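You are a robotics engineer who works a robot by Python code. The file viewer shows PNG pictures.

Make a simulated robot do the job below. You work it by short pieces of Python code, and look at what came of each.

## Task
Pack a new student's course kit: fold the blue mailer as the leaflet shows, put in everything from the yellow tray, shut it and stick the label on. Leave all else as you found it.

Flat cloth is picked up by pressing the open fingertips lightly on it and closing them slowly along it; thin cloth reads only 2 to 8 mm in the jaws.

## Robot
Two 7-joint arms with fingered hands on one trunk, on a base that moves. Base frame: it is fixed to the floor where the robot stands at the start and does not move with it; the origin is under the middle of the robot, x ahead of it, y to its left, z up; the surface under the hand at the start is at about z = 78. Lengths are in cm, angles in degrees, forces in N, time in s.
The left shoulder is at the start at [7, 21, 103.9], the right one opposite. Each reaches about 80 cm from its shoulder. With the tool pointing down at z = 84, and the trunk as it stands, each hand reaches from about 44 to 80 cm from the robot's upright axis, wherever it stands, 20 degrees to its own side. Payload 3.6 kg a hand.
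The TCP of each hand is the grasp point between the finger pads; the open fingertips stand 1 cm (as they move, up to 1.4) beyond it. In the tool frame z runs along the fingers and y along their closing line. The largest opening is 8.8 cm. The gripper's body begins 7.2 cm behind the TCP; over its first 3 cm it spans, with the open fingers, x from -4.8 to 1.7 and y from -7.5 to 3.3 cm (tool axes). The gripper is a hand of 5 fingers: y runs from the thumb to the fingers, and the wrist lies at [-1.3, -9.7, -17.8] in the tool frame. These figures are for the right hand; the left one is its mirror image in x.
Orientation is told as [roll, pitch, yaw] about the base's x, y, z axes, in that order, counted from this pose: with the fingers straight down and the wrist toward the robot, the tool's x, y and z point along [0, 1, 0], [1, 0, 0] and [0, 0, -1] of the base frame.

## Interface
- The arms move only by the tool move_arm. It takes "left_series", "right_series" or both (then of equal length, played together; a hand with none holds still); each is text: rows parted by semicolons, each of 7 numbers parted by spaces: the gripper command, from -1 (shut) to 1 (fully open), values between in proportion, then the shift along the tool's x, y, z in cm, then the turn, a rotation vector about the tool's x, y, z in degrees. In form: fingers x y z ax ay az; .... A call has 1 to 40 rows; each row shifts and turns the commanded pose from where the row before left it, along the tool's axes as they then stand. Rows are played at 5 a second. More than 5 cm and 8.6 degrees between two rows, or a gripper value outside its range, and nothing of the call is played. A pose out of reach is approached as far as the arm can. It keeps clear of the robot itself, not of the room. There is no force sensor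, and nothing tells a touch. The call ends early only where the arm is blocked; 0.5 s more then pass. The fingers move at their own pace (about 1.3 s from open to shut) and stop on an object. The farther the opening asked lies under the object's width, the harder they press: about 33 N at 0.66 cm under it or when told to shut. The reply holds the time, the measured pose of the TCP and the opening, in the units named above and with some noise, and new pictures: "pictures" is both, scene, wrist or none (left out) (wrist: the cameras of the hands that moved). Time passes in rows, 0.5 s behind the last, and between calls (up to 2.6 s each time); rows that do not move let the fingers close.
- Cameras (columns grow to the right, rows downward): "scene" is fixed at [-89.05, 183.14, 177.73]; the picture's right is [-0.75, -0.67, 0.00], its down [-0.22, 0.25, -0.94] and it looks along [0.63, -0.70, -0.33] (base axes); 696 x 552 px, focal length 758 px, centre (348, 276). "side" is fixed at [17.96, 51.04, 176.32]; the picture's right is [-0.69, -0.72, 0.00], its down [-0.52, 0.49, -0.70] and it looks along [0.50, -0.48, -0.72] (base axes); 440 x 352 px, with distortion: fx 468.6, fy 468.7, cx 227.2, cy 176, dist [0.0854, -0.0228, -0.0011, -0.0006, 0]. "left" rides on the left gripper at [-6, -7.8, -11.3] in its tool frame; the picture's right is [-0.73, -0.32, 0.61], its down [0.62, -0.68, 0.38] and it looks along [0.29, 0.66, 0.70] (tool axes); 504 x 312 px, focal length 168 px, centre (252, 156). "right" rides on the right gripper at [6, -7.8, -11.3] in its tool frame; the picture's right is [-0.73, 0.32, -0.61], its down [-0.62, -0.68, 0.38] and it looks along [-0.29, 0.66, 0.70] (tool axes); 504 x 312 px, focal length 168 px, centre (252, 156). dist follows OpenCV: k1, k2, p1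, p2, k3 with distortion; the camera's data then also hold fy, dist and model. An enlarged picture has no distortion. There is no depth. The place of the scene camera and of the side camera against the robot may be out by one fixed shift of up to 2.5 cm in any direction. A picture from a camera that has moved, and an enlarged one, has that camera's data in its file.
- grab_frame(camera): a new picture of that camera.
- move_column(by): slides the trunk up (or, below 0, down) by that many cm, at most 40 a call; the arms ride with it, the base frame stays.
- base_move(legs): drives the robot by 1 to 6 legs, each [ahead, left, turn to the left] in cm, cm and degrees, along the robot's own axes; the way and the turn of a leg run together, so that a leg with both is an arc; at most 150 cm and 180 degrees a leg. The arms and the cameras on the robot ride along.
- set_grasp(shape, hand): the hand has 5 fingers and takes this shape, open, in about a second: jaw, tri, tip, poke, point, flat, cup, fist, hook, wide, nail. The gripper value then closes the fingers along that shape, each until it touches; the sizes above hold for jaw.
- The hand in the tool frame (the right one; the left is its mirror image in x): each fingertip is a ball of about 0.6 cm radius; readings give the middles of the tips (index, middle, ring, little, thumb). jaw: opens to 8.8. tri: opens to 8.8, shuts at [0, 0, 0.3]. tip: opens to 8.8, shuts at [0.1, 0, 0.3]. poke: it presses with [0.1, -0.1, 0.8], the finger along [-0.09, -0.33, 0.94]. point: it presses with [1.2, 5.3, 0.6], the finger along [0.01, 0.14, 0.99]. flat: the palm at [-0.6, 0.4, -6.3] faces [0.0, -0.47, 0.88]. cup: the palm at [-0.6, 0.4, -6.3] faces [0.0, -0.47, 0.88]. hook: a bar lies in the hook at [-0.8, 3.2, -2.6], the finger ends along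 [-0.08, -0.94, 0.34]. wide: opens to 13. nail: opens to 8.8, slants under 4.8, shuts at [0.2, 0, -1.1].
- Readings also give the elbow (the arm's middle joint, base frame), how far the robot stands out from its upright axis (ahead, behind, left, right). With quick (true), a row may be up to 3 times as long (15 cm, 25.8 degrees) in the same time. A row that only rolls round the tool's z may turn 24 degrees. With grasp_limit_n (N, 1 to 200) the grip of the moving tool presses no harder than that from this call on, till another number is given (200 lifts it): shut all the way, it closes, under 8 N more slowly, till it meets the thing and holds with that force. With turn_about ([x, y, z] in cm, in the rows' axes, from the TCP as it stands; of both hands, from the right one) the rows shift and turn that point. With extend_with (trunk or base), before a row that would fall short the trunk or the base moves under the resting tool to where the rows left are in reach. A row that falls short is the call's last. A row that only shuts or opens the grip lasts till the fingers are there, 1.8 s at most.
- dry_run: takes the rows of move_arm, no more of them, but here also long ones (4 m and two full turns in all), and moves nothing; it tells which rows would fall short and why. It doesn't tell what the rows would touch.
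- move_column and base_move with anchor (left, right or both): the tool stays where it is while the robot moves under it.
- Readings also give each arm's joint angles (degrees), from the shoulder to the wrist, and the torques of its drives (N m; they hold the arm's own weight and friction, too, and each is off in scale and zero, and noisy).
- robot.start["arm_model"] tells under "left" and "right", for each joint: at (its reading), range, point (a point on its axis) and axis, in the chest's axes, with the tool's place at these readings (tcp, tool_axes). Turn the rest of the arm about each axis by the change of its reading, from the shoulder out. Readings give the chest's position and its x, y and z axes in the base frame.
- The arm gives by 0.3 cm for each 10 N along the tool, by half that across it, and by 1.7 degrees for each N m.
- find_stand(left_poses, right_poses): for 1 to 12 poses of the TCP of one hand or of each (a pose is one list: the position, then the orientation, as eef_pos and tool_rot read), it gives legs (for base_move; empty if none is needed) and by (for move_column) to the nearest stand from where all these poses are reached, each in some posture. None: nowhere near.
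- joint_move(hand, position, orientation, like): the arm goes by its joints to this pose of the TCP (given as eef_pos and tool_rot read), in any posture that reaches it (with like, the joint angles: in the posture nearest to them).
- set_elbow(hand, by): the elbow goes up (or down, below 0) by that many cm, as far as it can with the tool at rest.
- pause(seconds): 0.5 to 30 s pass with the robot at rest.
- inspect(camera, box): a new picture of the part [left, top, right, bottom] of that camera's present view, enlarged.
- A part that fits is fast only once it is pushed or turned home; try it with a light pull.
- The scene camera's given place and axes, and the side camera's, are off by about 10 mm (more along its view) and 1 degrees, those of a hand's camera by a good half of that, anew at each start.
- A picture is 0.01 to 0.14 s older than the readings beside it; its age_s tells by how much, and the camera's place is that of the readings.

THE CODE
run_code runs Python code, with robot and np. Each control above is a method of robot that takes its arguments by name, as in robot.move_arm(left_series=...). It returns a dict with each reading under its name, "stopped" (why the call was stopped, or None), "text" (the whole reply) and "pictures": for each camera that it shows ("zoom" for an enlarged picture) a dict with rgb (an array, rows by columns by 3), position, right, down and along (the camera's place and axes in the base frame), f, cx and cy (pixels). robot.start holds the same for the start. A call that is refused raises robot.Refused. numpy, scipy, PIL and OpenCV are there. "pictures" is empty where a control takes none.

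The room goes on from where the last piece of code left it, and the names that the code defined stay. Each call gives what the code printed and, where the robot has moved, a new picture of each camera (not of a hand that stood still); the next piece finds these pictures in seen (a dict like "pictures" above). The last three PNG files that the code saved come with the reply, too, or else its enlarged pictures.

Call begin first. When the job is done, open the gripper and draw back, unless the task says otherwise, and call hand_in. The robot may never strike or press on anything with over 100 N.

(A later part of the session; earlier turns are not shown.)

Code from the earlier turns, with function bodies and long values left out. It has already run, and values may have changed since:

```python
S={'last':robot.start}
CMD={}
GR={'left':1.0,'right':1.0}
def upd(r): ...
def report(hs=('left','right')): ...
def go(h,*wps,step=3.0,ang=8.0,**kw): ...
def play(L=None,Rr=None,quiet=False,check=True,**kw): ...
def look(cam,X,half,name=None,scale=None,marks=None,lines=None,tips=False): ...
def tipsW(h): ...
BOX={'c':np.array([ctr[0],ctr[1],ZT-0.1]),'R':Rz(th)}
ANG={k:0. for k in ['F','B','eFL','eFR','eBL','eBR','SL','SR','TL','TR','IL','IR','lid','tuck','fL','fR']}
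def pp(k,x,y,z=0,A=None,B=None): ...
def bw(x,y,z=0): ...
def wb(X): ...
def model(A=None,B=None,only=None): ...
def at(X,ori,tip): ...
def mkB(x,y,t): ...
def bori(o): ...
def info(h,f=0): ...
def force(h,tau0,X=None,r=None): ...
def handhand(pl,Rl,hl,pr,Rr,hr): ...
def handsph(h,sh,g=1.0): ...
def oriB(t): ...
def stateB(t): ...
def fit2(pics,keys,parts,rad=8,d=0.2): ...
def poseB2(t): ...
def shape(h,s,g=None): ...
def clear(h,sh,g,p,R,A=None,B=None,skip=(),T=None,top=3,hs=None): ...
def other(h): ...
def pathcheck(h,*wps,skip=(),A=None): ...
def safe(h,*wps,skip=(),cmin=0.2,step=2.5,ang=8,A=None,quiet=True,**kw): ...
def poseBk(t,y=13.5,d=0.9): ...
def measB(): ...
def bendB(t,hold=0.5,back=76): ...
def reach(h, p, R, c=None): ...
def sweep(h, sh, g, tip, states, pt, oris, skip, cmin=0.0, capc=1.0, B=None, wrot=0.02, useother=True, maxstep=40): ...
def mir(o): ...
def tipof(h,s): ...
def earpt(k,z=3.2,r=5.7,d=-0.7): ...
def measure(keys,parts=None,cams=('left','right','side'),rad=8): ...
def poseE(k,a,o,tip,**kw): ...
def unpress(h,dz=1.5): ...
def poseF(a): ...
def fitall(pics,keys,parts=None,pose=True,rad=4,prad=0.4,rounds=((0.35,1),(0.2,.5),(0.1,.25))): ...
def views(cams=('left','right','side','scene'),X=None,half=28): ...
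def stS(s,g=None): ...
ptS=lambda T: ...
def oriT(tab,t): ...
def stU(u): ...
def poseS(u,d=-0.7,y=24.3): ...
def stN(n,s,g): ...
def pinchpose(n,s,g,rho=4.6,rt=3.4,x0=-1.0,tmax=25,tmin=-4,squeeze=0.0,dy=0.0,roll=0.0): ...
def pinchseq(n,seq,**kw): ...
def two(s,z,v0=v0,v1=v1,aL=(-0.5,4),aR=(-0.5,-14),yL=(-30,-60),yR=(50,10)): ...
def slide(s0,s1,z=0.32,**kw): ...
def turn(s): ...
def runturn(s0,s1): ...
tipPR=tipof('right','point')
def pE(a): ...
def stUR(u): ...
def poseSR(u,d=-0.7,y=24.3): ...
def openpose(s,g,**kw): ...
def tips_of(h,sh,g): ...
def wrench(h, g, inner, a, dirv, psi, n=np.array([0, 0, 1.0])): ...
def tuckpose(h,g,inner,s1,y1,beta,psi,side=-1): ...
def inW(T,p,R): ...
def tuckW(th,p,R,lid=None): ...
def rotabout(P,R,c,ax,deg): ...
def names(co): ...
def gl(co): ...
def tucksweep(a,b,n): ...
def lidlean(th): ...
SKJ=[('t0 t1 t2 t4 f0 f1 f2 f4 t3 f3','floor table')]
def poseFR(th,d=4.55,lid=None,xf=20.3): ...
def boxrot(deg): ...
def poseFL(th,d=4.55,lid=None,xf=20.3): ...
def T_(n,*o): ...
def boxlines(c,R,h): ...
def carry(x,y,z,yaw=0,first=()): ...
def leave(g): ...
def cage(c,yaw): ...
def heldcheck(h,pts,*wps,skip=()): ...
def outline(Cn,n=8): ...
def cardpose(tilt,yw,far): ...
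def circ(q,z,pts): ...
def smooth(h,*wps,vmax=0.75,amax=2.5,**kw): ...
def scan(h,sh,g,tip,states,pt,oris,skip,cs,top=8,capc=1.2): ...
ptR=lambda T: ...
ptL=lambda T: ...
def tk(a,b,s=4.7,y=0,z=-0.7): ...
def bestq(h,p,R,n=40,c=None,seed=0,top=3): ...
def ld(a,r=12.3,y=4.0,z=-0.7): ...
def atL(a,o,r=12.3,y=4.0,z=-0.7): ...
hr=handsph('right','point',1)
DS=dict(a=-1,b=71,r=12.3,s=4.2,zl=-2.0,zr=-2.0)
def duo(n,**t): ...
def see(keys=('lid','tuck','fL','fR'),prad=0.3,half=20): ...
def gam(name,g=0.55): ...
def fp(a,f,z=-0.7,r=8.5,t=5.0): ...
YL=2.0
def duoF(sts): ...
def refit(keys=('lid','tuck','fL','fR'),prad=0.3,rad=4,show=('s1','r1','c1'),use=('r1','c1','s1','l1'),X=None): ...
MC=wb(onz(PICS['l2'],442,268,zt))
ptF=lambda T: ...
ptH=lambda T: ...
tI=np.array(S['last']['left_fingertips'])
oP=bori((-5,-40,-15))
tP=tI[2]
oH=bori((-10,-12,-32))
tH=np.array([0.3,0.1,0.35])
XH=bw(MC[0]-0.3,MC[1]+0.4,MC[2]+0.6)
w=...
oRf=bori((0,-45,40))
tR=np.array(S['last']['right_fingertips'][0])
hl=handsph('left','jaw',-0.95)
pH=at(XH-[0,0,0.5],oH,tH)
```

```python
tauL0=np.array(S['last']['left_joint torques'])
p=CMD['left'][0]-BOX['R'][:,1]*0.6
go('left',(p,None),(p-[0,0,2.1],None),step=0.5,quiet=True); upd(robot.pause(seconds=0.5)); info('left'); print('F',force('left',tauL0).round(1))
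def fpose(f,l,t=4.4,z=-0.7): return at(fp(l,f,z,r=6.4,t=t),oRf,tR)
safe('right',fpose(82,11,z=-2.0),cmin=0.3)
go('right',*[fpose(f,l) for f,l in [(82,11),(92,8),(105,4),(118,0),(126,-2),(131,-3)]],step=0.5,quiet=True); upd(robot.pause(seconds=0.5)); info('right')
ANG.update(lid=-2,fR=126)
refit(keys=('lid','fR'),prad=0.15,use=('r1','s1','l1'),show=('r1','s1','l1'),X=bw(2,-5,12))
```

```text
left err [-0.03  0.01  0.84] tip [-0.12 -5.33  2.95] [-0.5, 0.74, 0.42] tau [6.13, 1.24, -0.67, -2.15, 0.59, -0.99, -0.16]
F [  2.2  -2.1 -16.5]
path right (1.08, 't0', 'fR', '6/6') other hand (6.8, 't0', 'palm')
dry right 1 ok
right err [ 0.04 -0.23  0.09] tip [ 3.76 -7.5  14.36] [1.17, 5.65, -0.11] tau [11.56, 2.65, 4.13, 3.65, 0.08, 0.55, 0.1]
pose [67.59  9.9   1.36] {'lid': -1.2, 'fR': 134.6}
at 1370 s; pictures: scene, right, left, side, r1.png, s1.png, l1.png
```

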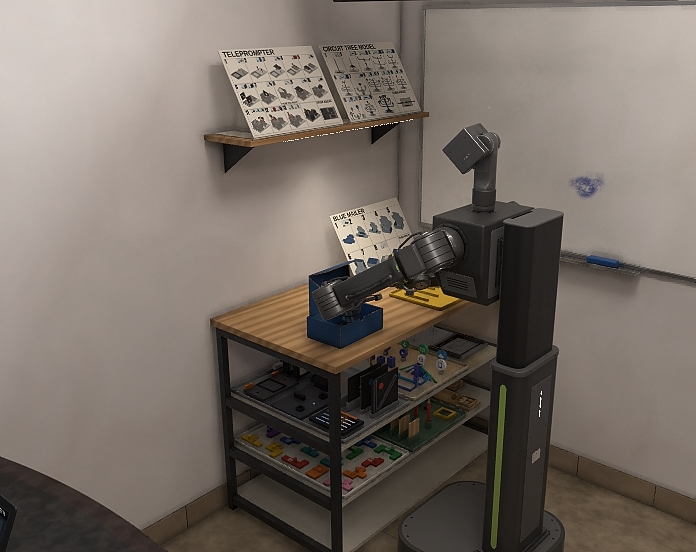

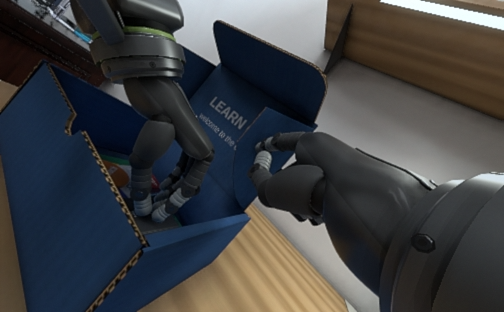

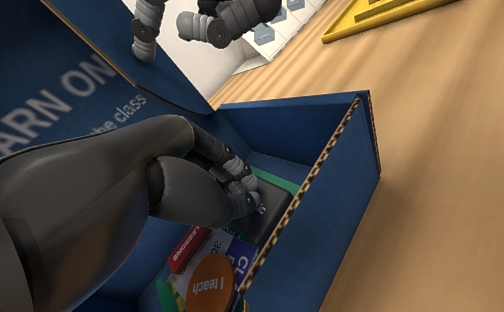

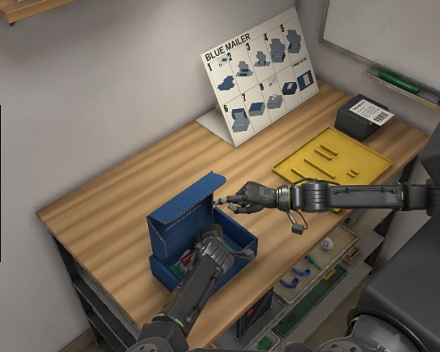

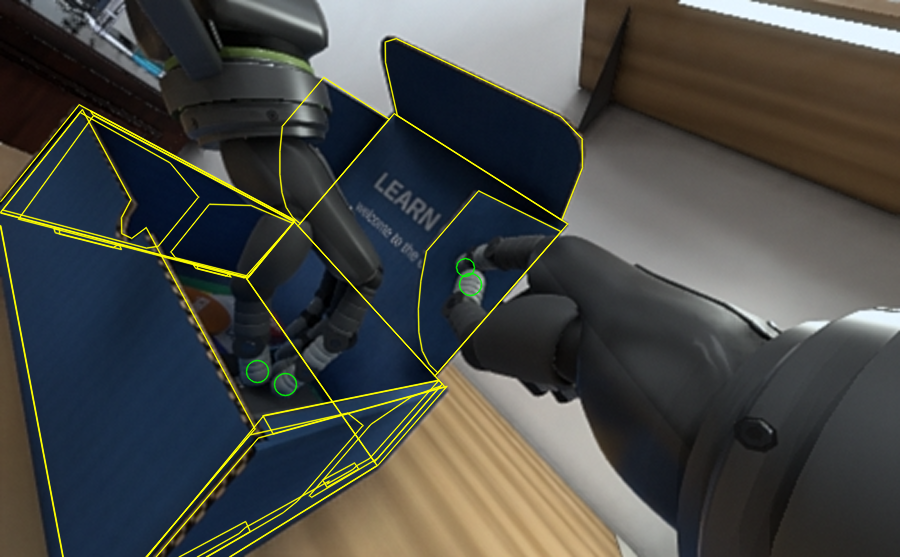

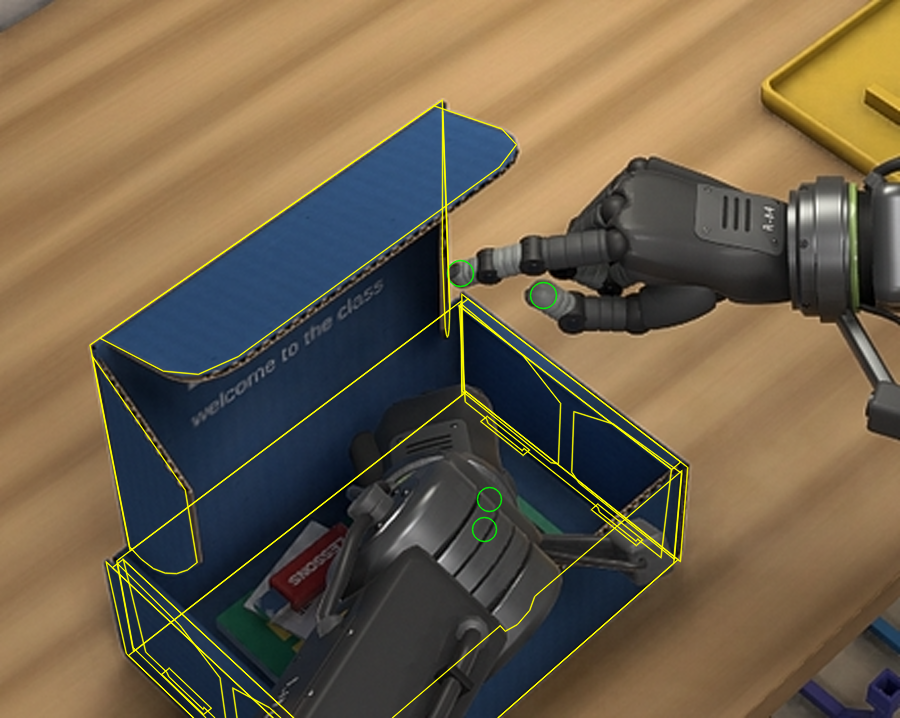

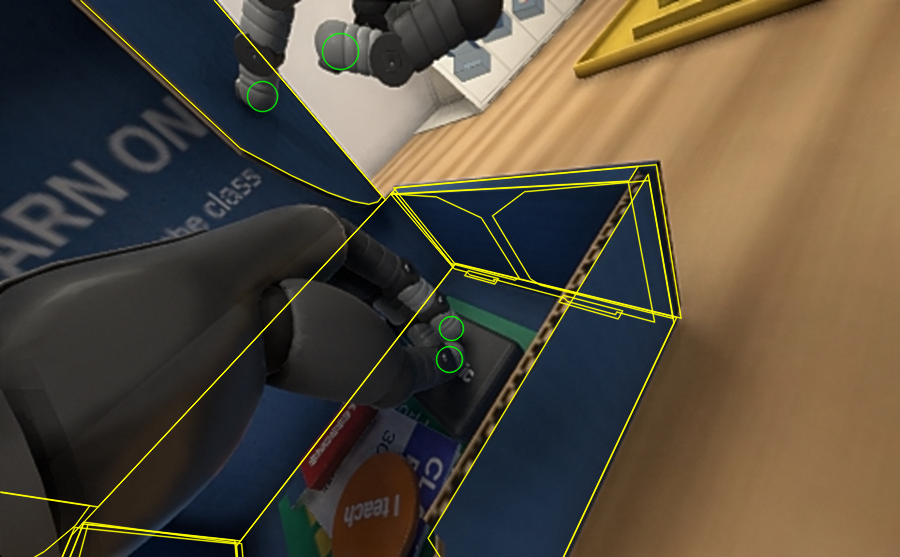

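```python
go('right',*[fpose(f,l) for f,l in [(120,-1),(105,0),(90,0),(75,0)]],step=0.7,quiet=True)
go('right',(CMD['right'][0]+[-3,-3,1],None),quiet=True)
go('left',(CMD['left'][0]+[0,0,2.1],None),step=0.6,quiet=True)
ANG.update(lid=4,fR=94)
w=[at(XH+[-1,0,6],oH,tH),at(bw(-5,-1.5,10.5),oH,tH),(bw(-9,8,14),bori((0,-5,-50))),(bw(-6,20,18),bori((0,0,-65)))]
safe('left',*w,cmin=0.5,A=dict(lid=11)); upd(robot.pause(seconds=0.5))
refit(prad=0.2,show=('s1','r1','l1'))
```

```text
path left (1.15, 'wrist', 'tuck', '8/50') other hand (8.6, 'palm', 't0')
dry left 8 ok
pose [67.6   9.93  1.23] {'lid': 4.4, 'tuck': 71.2, 'fL': 84.2, 'fR': 94.4}
at 1379 s; pictures: scene, right, left, side, s1.png, r1.png, l1.png
```

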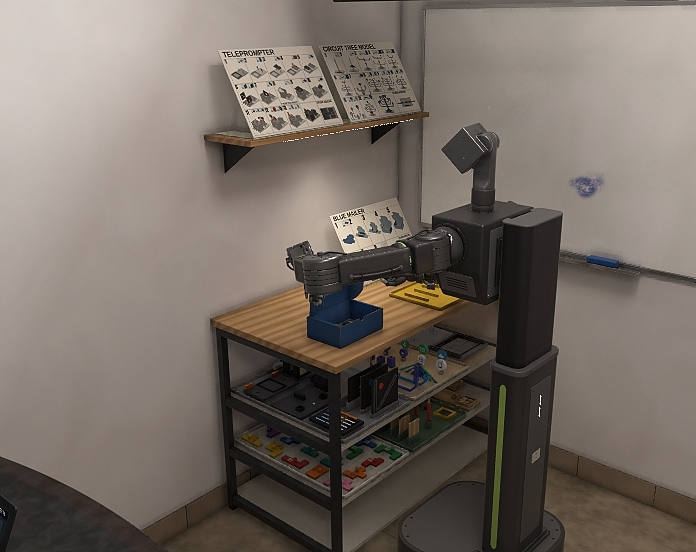

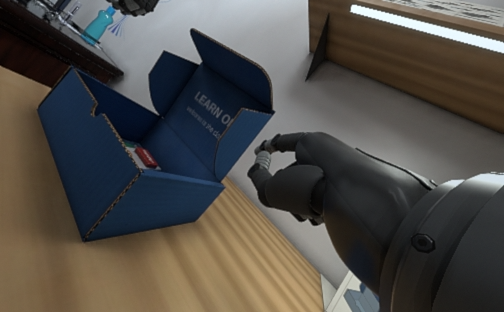

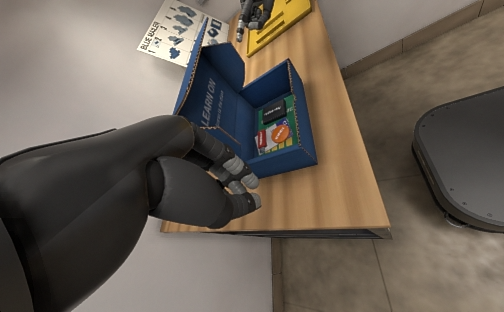

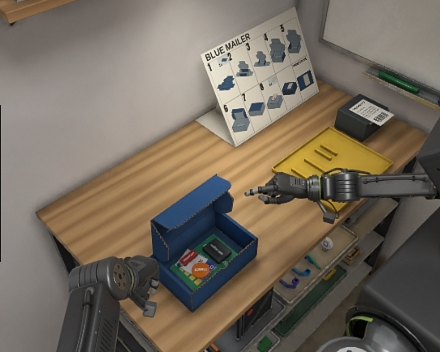

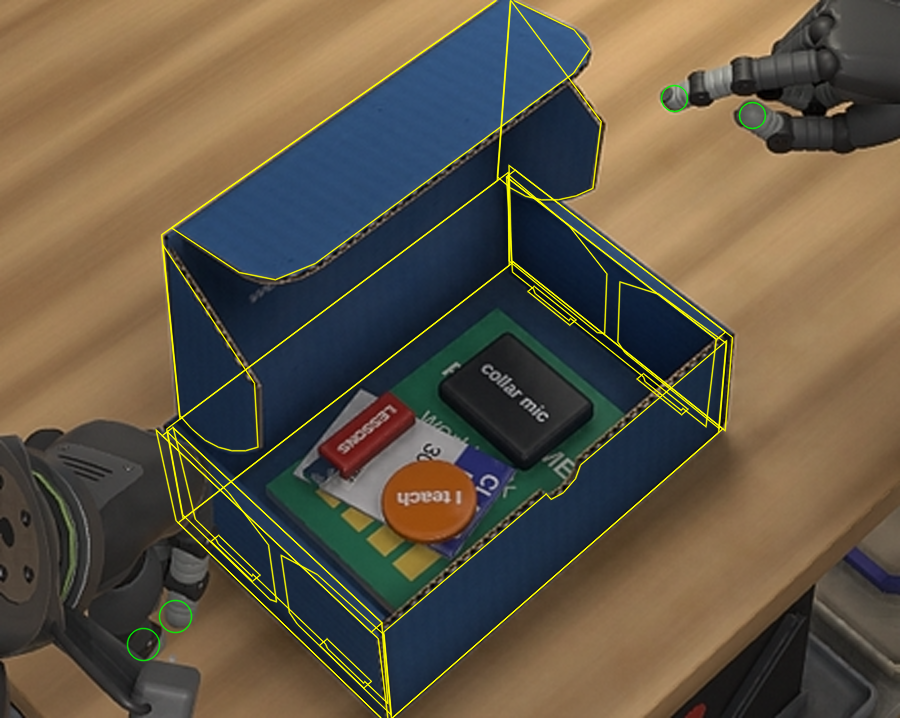

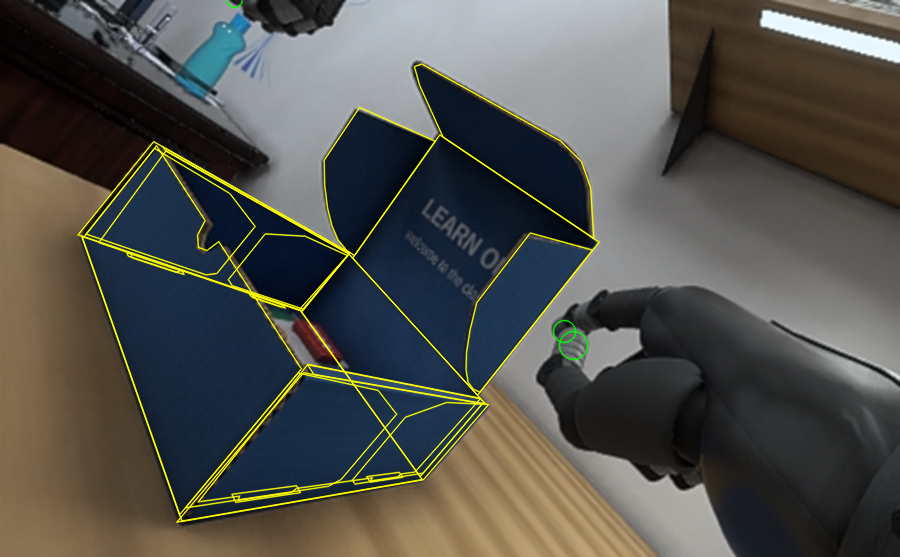

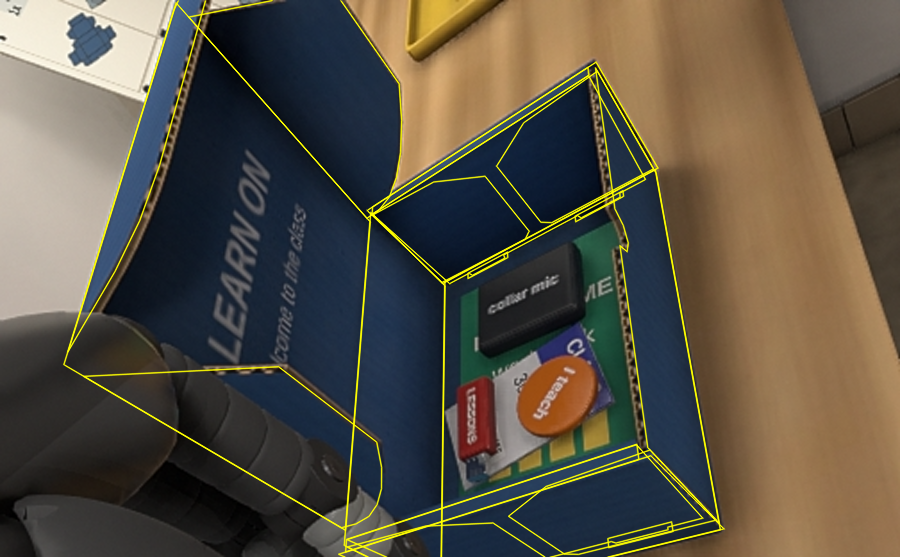

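```python
print(S['last']['right_fingertips'][0],S['last']['left_fingertips'])
LT=S['last']['left_fingertips']; oLt=bori((0,12,-80)); oRt=bori((0,-45,10))
safe('left',(bw(2,20,22),bori((0,5,-72))),(bw(10,16,21),oLt),atL(4.4,oLt,12.3,YL,-2.0),cmin=0.5)
p=CMD['right'][0]
safe('right',(p+[0,0,9],bori((0,-45,30))),at(tk(4.4,71,4.2,y=-5,z=-4.0),oRt,tipPR),at(tk(4.4,71,4.2,z=-2.0),oRt,tipPR),cmin=0.1,step=2)
def duo(n,**t):
    D0=dict(DS); D1={**DS,**t}; L=[];Rr=[]
    for i in range(1,n+1):
        D={k:D0[k]+(D1[k]-D0[k])*i/n for k in D0}
        L.append(atL(D['a'],oLt,D['r'],YL,D['zl'])); Rr.append(at(tk(D['a'],D['b'],D['s'],z=D['zr']),oRt,tipPR))
    play((L,[GR['left']]*n),(Rr,[GR['right']]*n),quiet=True); DS.update(D1)
DS=dict(a=4.4,b=71,r=12.3,s=4.2,zl=-2.0,zr=-2.0)
upd(robot.pause(seconds=0.5)); tauR0=np.array(S['last']['right_joint torques']); tauL0=np.array(S['last']['left_joint torques']); info('right')
duo(4,zl=-0.7,zr=-0.7); duo(5,a=8,b=84); duo(9,a=22,b=88,r=11.9); duo(9,a=31,b=88,r=11.6)
upd(robot.pause(seconds=0.5)); info('left'); info('right')
ANG.update(lid=30,tuck=83); refit(prad=0.4,use=('r1','c1','s1'))
```

```text
[1.12, 5.3, 0.02] [[-0.5, 0.74, 0.42], [0.95, 0.68, 0.24], [2.36, 0.86, -0.01], [3.63, 0.89, -0.99], [0.04, -0.77, 0.23]]
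path left (1.32, 't0', 'lid', '46/46') other hand (17.3, 'f1', 't0')
dry left 7 ok
path right (0.56, 'f1', 'tuck', '38/38') other hand (4.6, 't0', 'palm')
dry right 7 ok
right err [ 0.05 -0.05  0.12] tip [ 2.13 -0.18 24.35] [1.12, 5.3, 0.02] tau [8.95, -1.8, 2.13, 3.58, -0.65, 0.32, 0.07]
left err [0.03 0.05 0.14] tip [ 1.53  2.04 17.66] [-0.5, 0.74, 0.42] tau [14.6, -1.05, 5.75, -1.15, 0.51, 0.11, 0.03]
right err [ 0.1  -0.09  0.2 ] tip [-4.38 -0.17 17.89] [1.18, 5.23, 0.04] tau [5.68, -1.49, 1.5, 3.64, -0.48, 0.14, 0.04]
pose [67.6   9.89  0.97] {'lid': 30.9, 'tuck': 84.0, 'fL': 87.2, 'fR': 95.2}
at 1395 s; pictures: scene, right, left, side, s1.png, r1.png, c1.png
```

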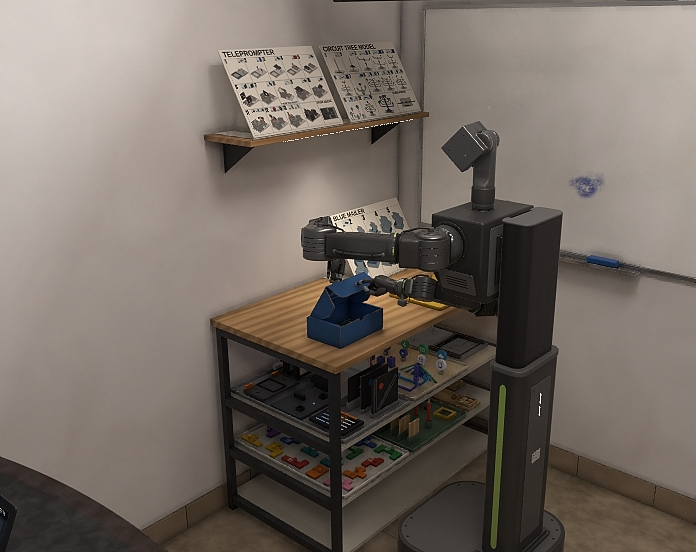

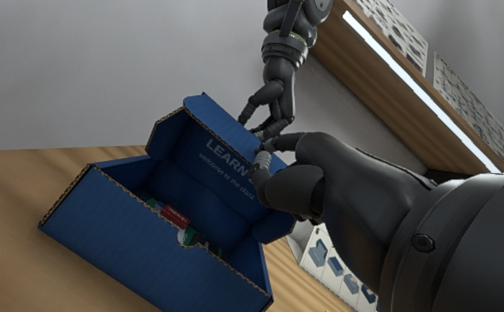

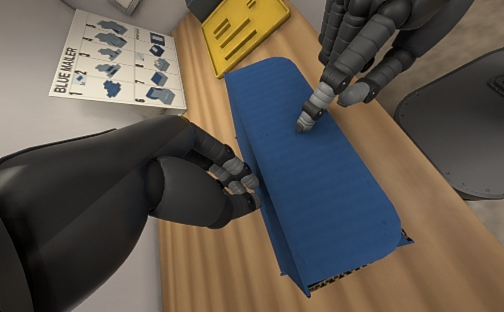

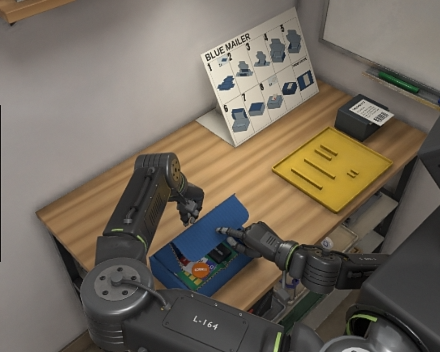

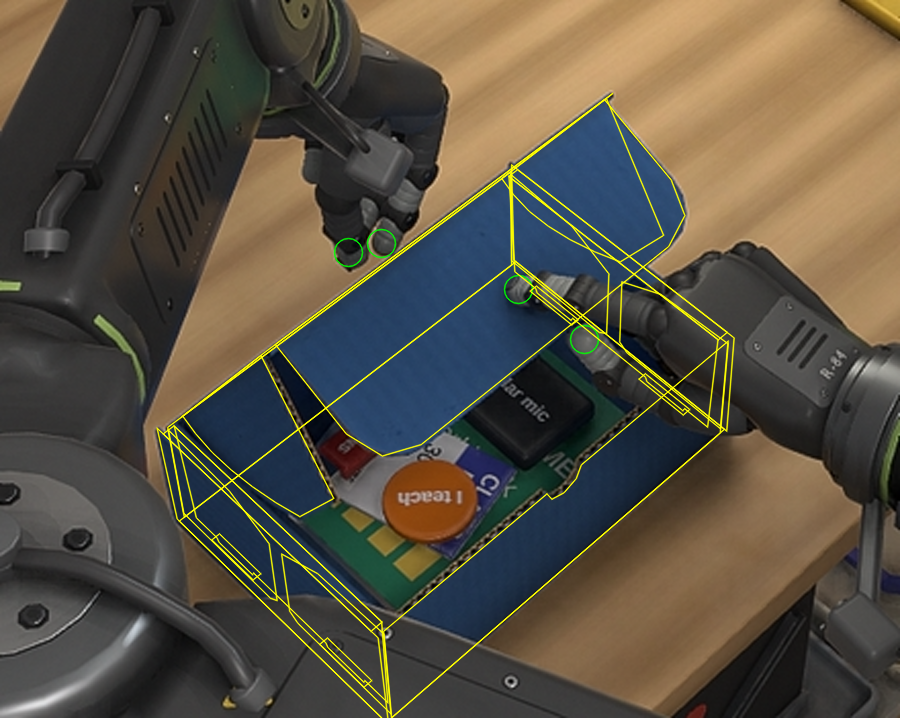

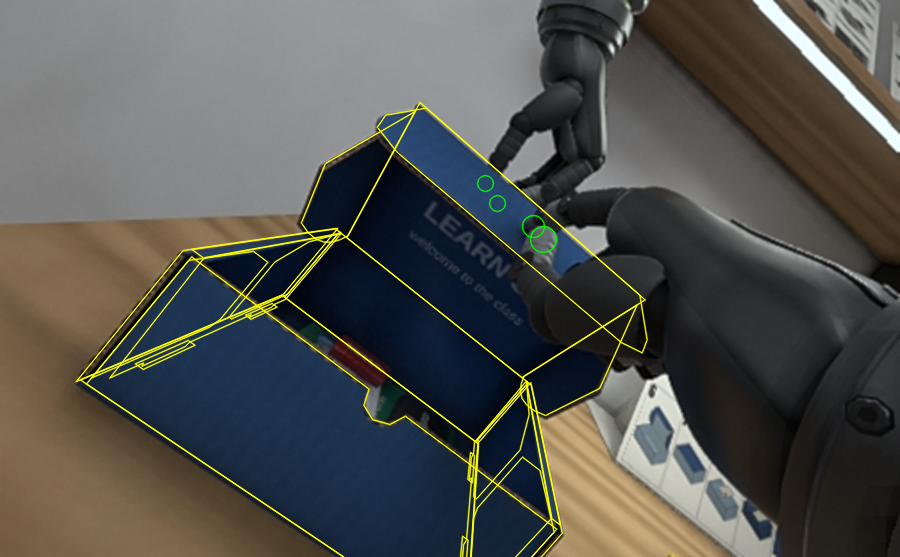

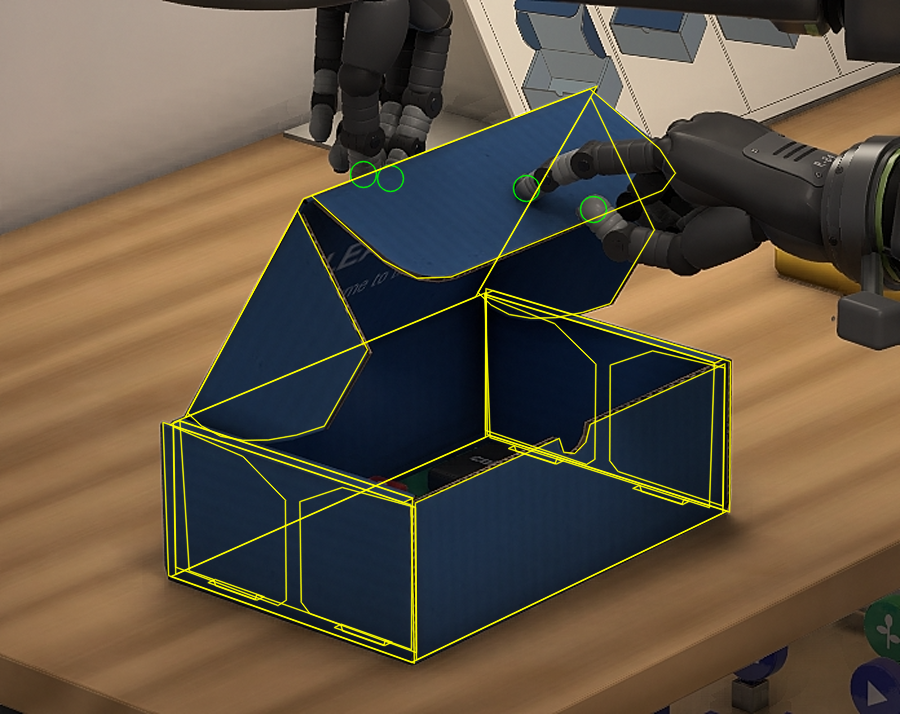

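```python
BOX.update(mkB(67.6,9.9,1.1))
duo(14,a=45,b=90,r=9.2,s=4.4); duo(6,a=49,b=100,r=9.2,s=4.6)
upd(robot.pause(seconds=0.5)); info('left'); info('right')
ANG.update(lid=48,tuck=95,fL=88); refit(keys=('lid','tuck'),prad=0.4,use=('r1','c1','s1'))
```

```text
left err [ 0.04 -0.04  0.16] tip [ 0.49  1.96 13.93] [-0.5, 0.74, 0.42] tau [14.98, -0.84, 6.1, -1.0, 0.39, 0.32, 0.02]
right err [ 0.01 -0.11  0.13] tip [-6.75 -0.21 12.88] [1.18, 5.26, -0.04] tau [4.11, -1.28, 1.27, 3.26, -0.18, 0.01, 0.01]
pose [67.73  9.94  1.47] {'lid': 50.6, 'tuck': 92.0}
at 1401 s; pictures: scene, right, left, side, s1.png, r1.png, c1.png
```

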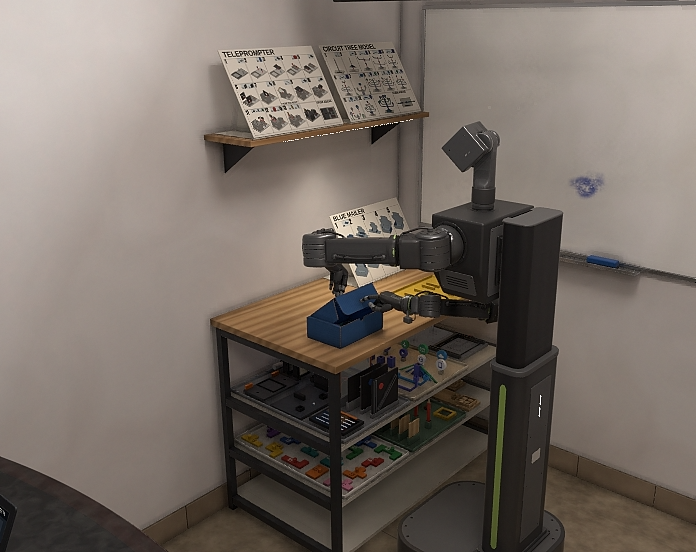

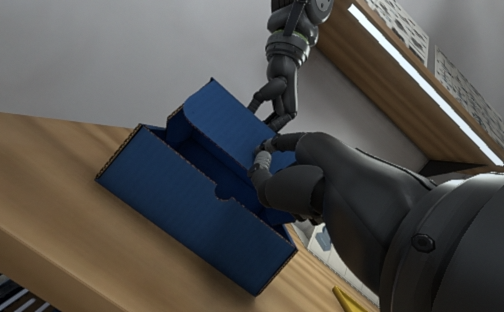

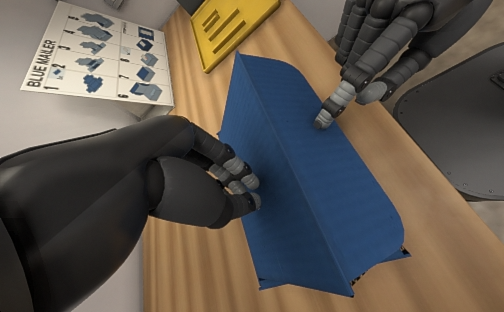

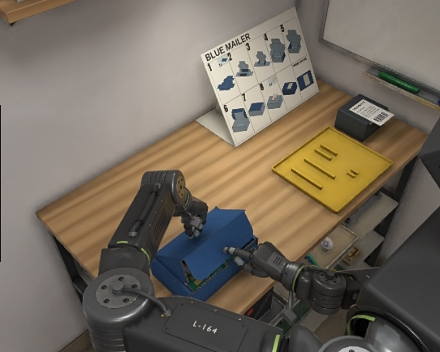

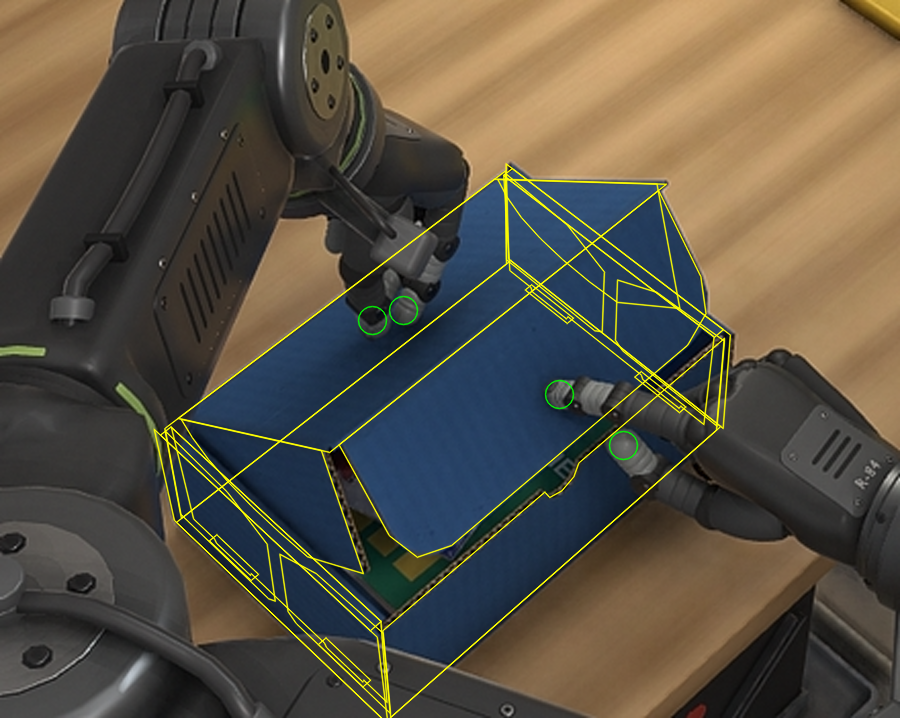

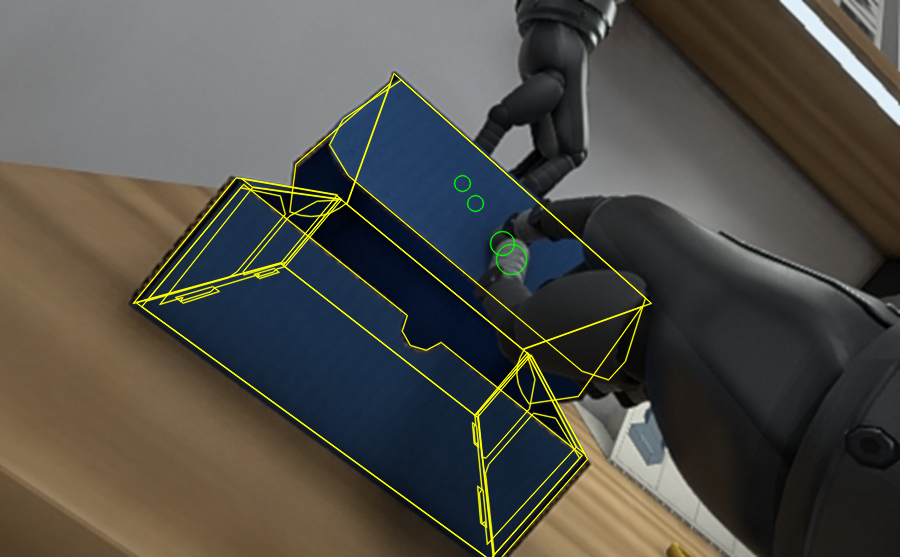

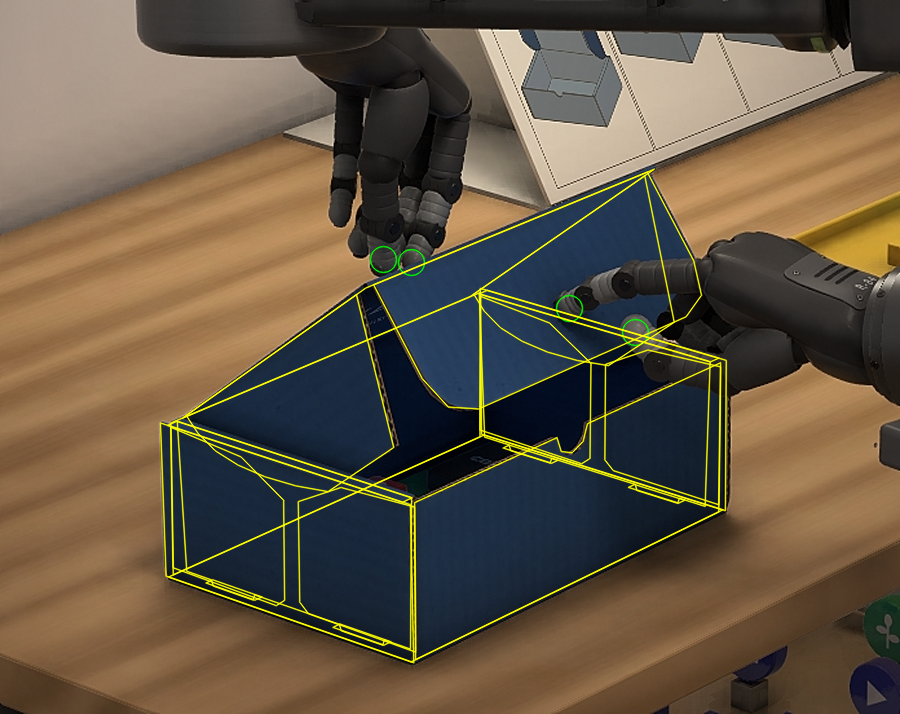

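```python
BOX.update(mkB(67.66,9.92,1.25))
duo(8,a=53,b=115,r=9.45,s=4.7)
upd(robot.pause(seconds=0.5)); info('left'); info('right')
ANG.update(lid=55,tuck=104); refit(keys=('lid','tuck'),prad=0.4,use=('r1','c1','s1'))
print('tip',wb(pp('tuck',35.15,0,0)))
```

```text
left err [-0.14 -0.02  0.15] tip [-0.31  2.03 13.74] [-0.48, 0.67, 0.28] tau [14.02, -0.64, 5.48, -1.05, 0.52, 0.13, 0.03]
right err [-0.11  0.06  0.11] tip [-6.2  -0.02 11.21] [1.2, 5.21, -0.06] tau [5.31, -1.31, 1.72, 3.95, -0.57, 0.03, 0.06]
pose [68.83 10.02  2.18] {'lid': 56.5, 'tuck': 97.2}
tip [-7.65  0.    8.86]
at 1404 s; pictures: scene, right, left, side, s1.png, r1.png, c1.png
```

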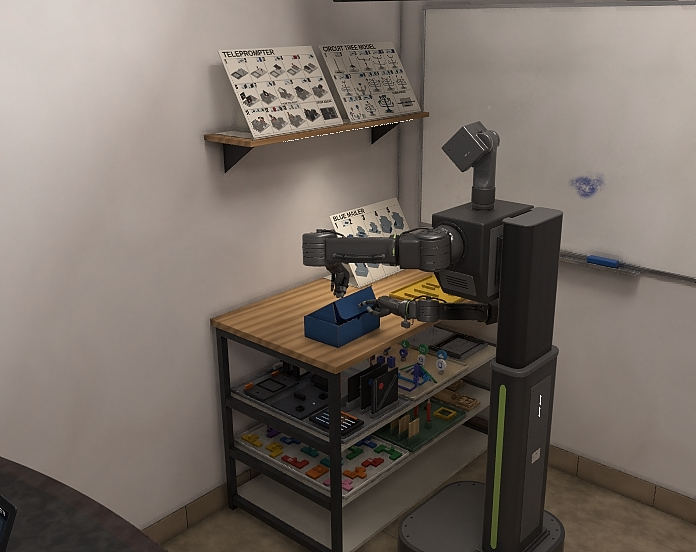

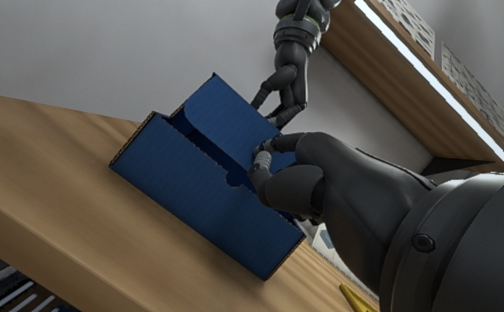

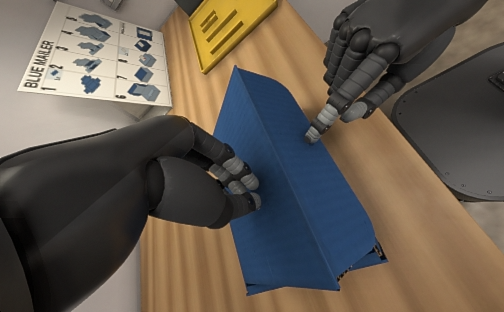

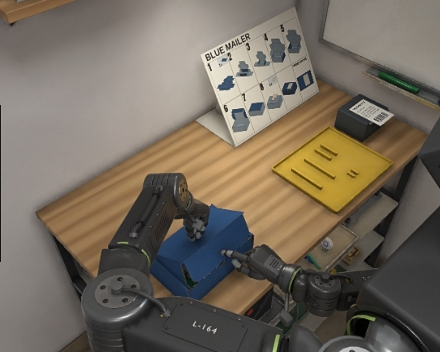

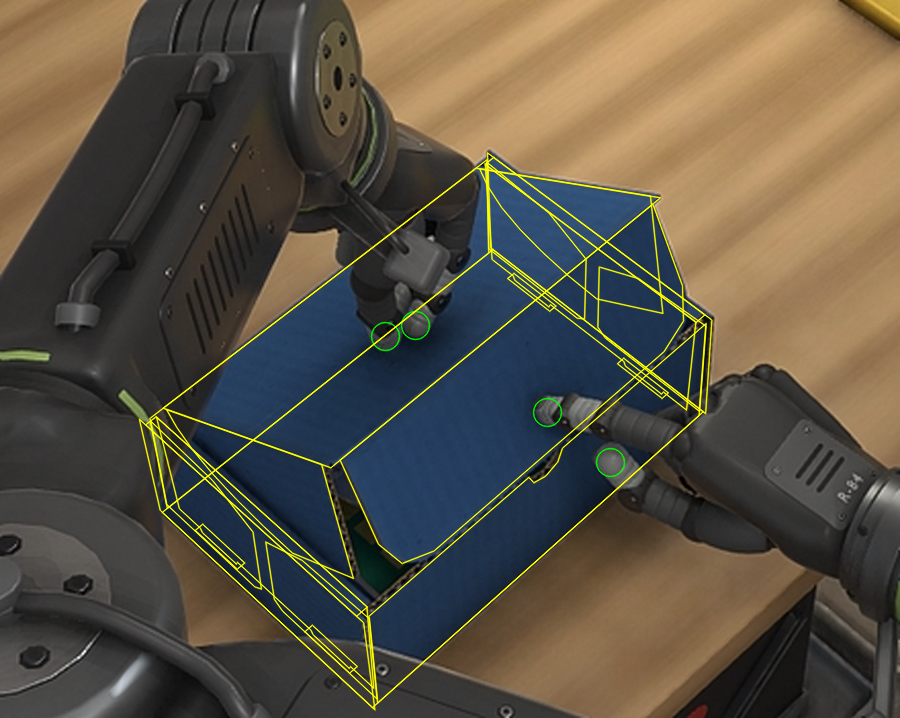

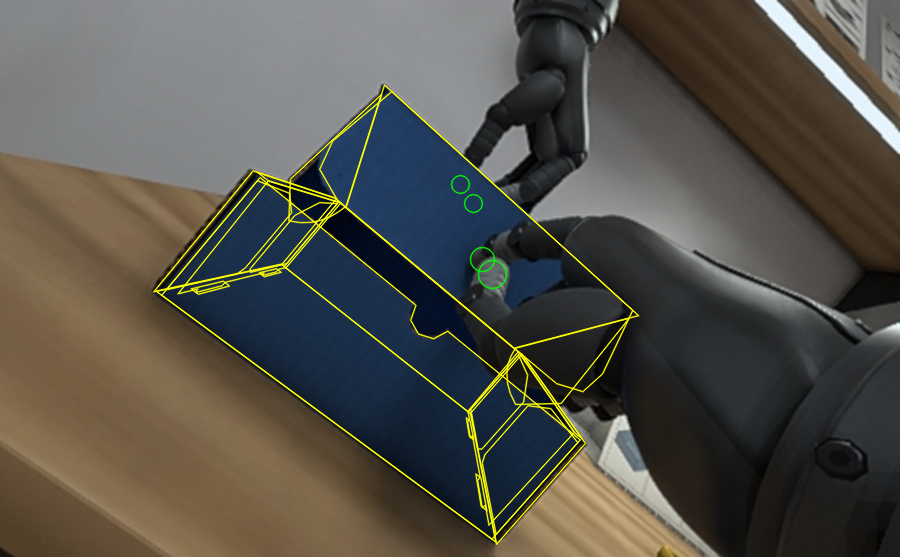

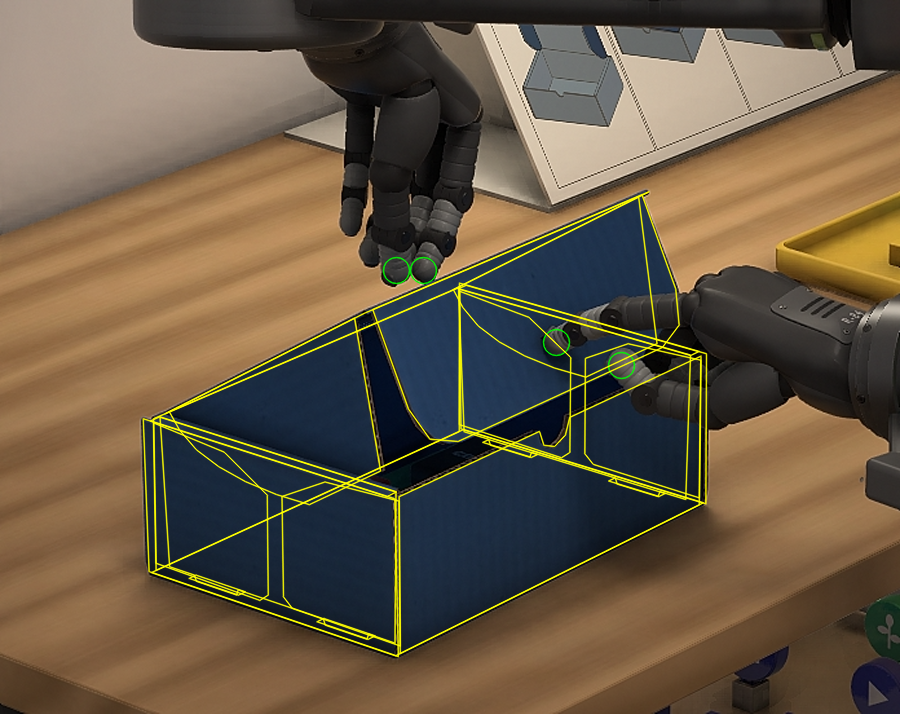

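```python
from scipy.optimize import least_squares
def rebase():
    global YL
    s=least_squares(lambda v:atL(v[0],oLt,v[1],v[2])[0]-CMD['left'][0],[DS['a'],DS['r'],YL]); DS.update(a=s.x[0],r=s.x[1],zl=-0.7); YL=s.x[2]
    s=least_squares(lambda v:at(tk(DS['a'],v[0],v[1],y=v[2]),oRt,tipPR)[0]-CMD['right'][0],[DS['b'],DS['s'],0]); DS.update(b=s.x[0],s=s.x[1],zr=-0.7)
    print({k:round(v,2) for k,v in DS.items()},'YL',round(YL,2),'yr',round(s.x[2],2))
BOX.update(mkB(68.8,10.0,2.1)); rebase()
duo(8,b=70,a=54); duo(2,zr=-1.3)
duo(10,r=6.2,s=5.3,a=54)
upd(robot.pause(seconds=0.5)); info('left'); info('right')
ANG.update(lid=54,tuck=71); refit(keys=('lid','tuck'),prad=0.4,use=('r1','c1','s1'))
```

```text
{'a': np.float64(56.63), 'b': np.float64(100.9), 'r': np.float64(10.33), 's': np.float64(4.3), 'zl': -0.7, 'zr': -0.7} YL 1.96 yr 0.05
left err [0.03 0.03 0.19] tip [ 2.41  2.01 11.71] [-0.49, 0.7, 0.34] tau [14.45, -0.24, 4.96, -0.64, 0.54, -0.01, 0.06]
right err [0.08 0.01 0.1 ] tip [-9.6  -0.15 13.41] [1.11, 5.17, 0.04] tau [3.63, -1.32, 1.0, 4.33, -0.75, 0.15, 0.07]
pose [68.86 10.01  2.24] {'lid': 54.0, 'tuck': 71.8}
at 1409 s; pictures: scene, right, left, side, s1.png, r1.png, c1.png
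```

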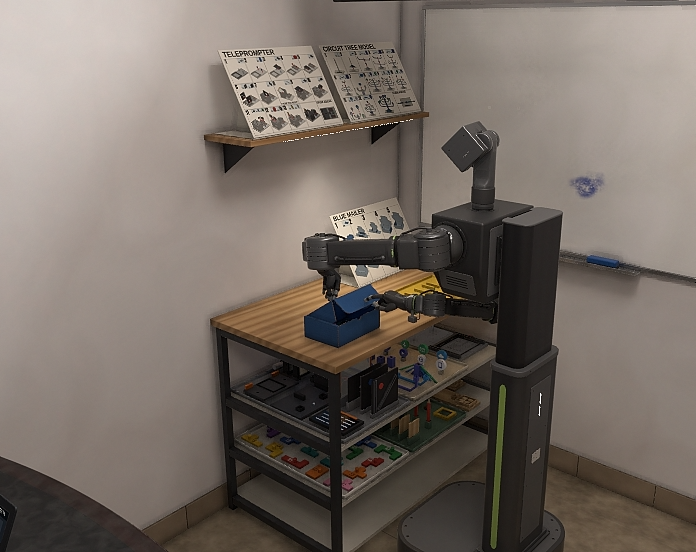

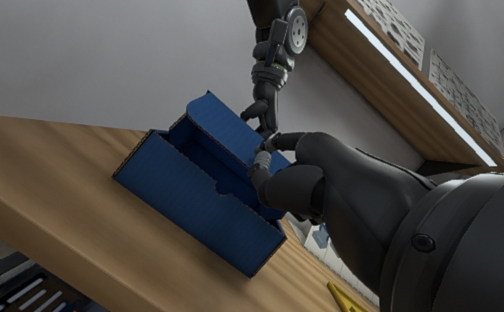

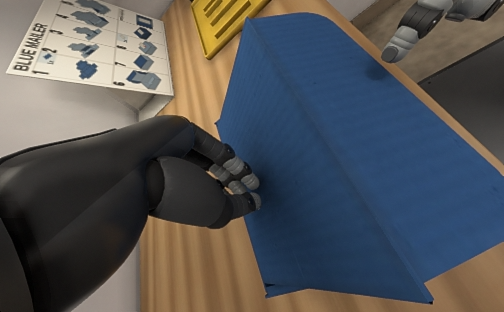

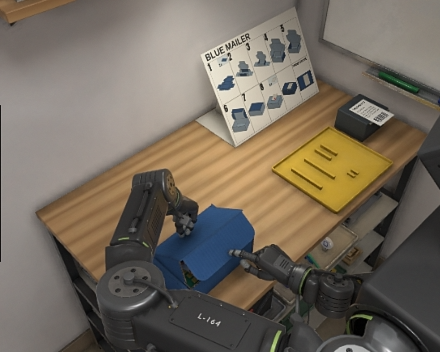

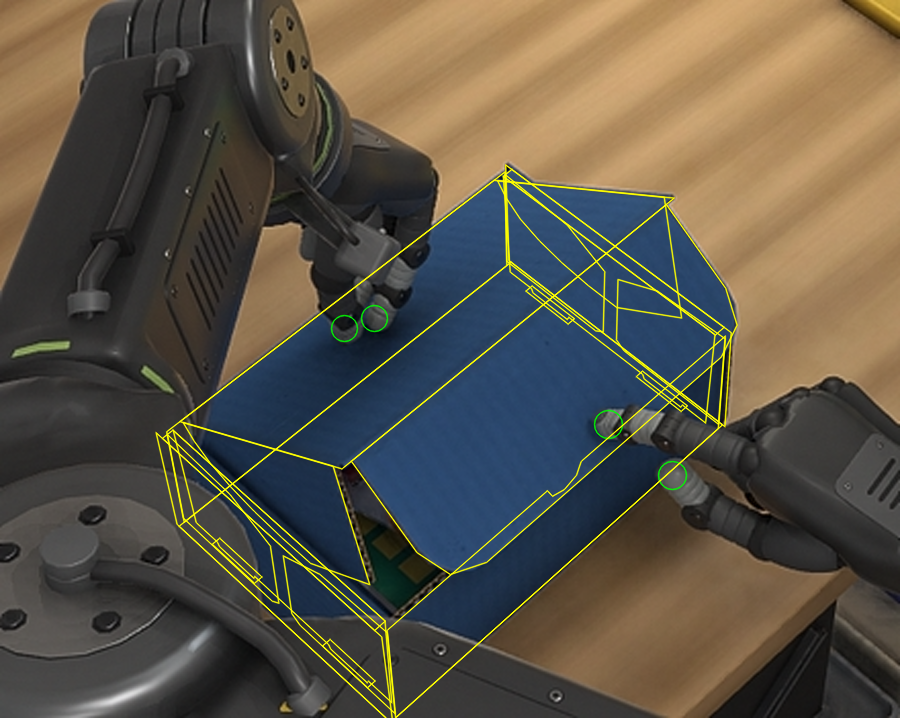

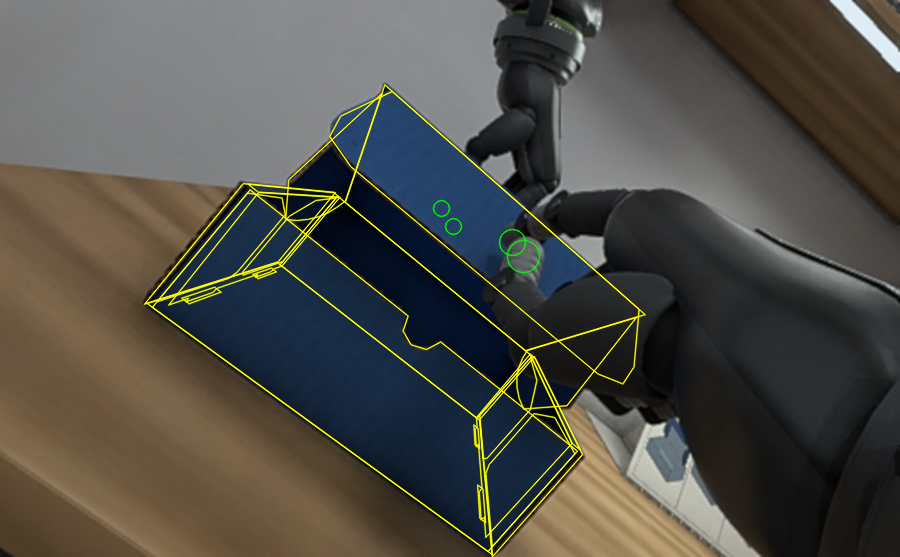

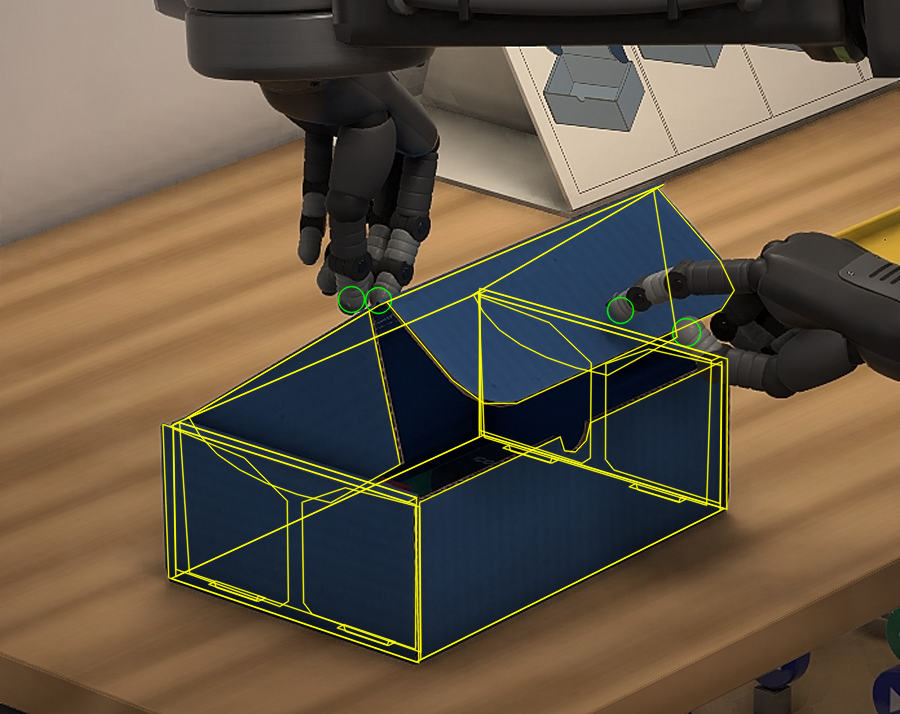

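```python
BOX.update(mkB(68.84,10.0,2.2))
duo(2,zr=-0.7); duo(14,b=112,r=6.35)
upd(robot.pause(seconds=0.5)); info('left'); info('right')
ANG.update(lid=55,tuck=106); refit(keys=('lid','tuck'),prad=0.4,use=('r1','c1','s1'))
print('tip',wb(pp('tuck',35.15,0,0)))
```

```text
left err [-0.07 -0.05  0.23] tip [ 2.18  2.01 11.89] [-0.48, 0.62, 0.31] tau [14.9, -0.55, 4.78, -0.75, 0.5, 0.0, 0.03]
right err [-0.06 -0.06  0.11] tip [-6.55 -0.29 10.46] [1.04, 5.2, -0.03] tau [6.17, -1.71, 1.82, 3.69, -0.53, 0.08, 0.05]
pose [69.48 10.02  2.91] {'lid': 56.2, 'tuck': 102.6}
tip [-7.07 -0.    8.69]
at 1414 s; pictures: scene, right, side, s1.png, r1.png, c1.png
```

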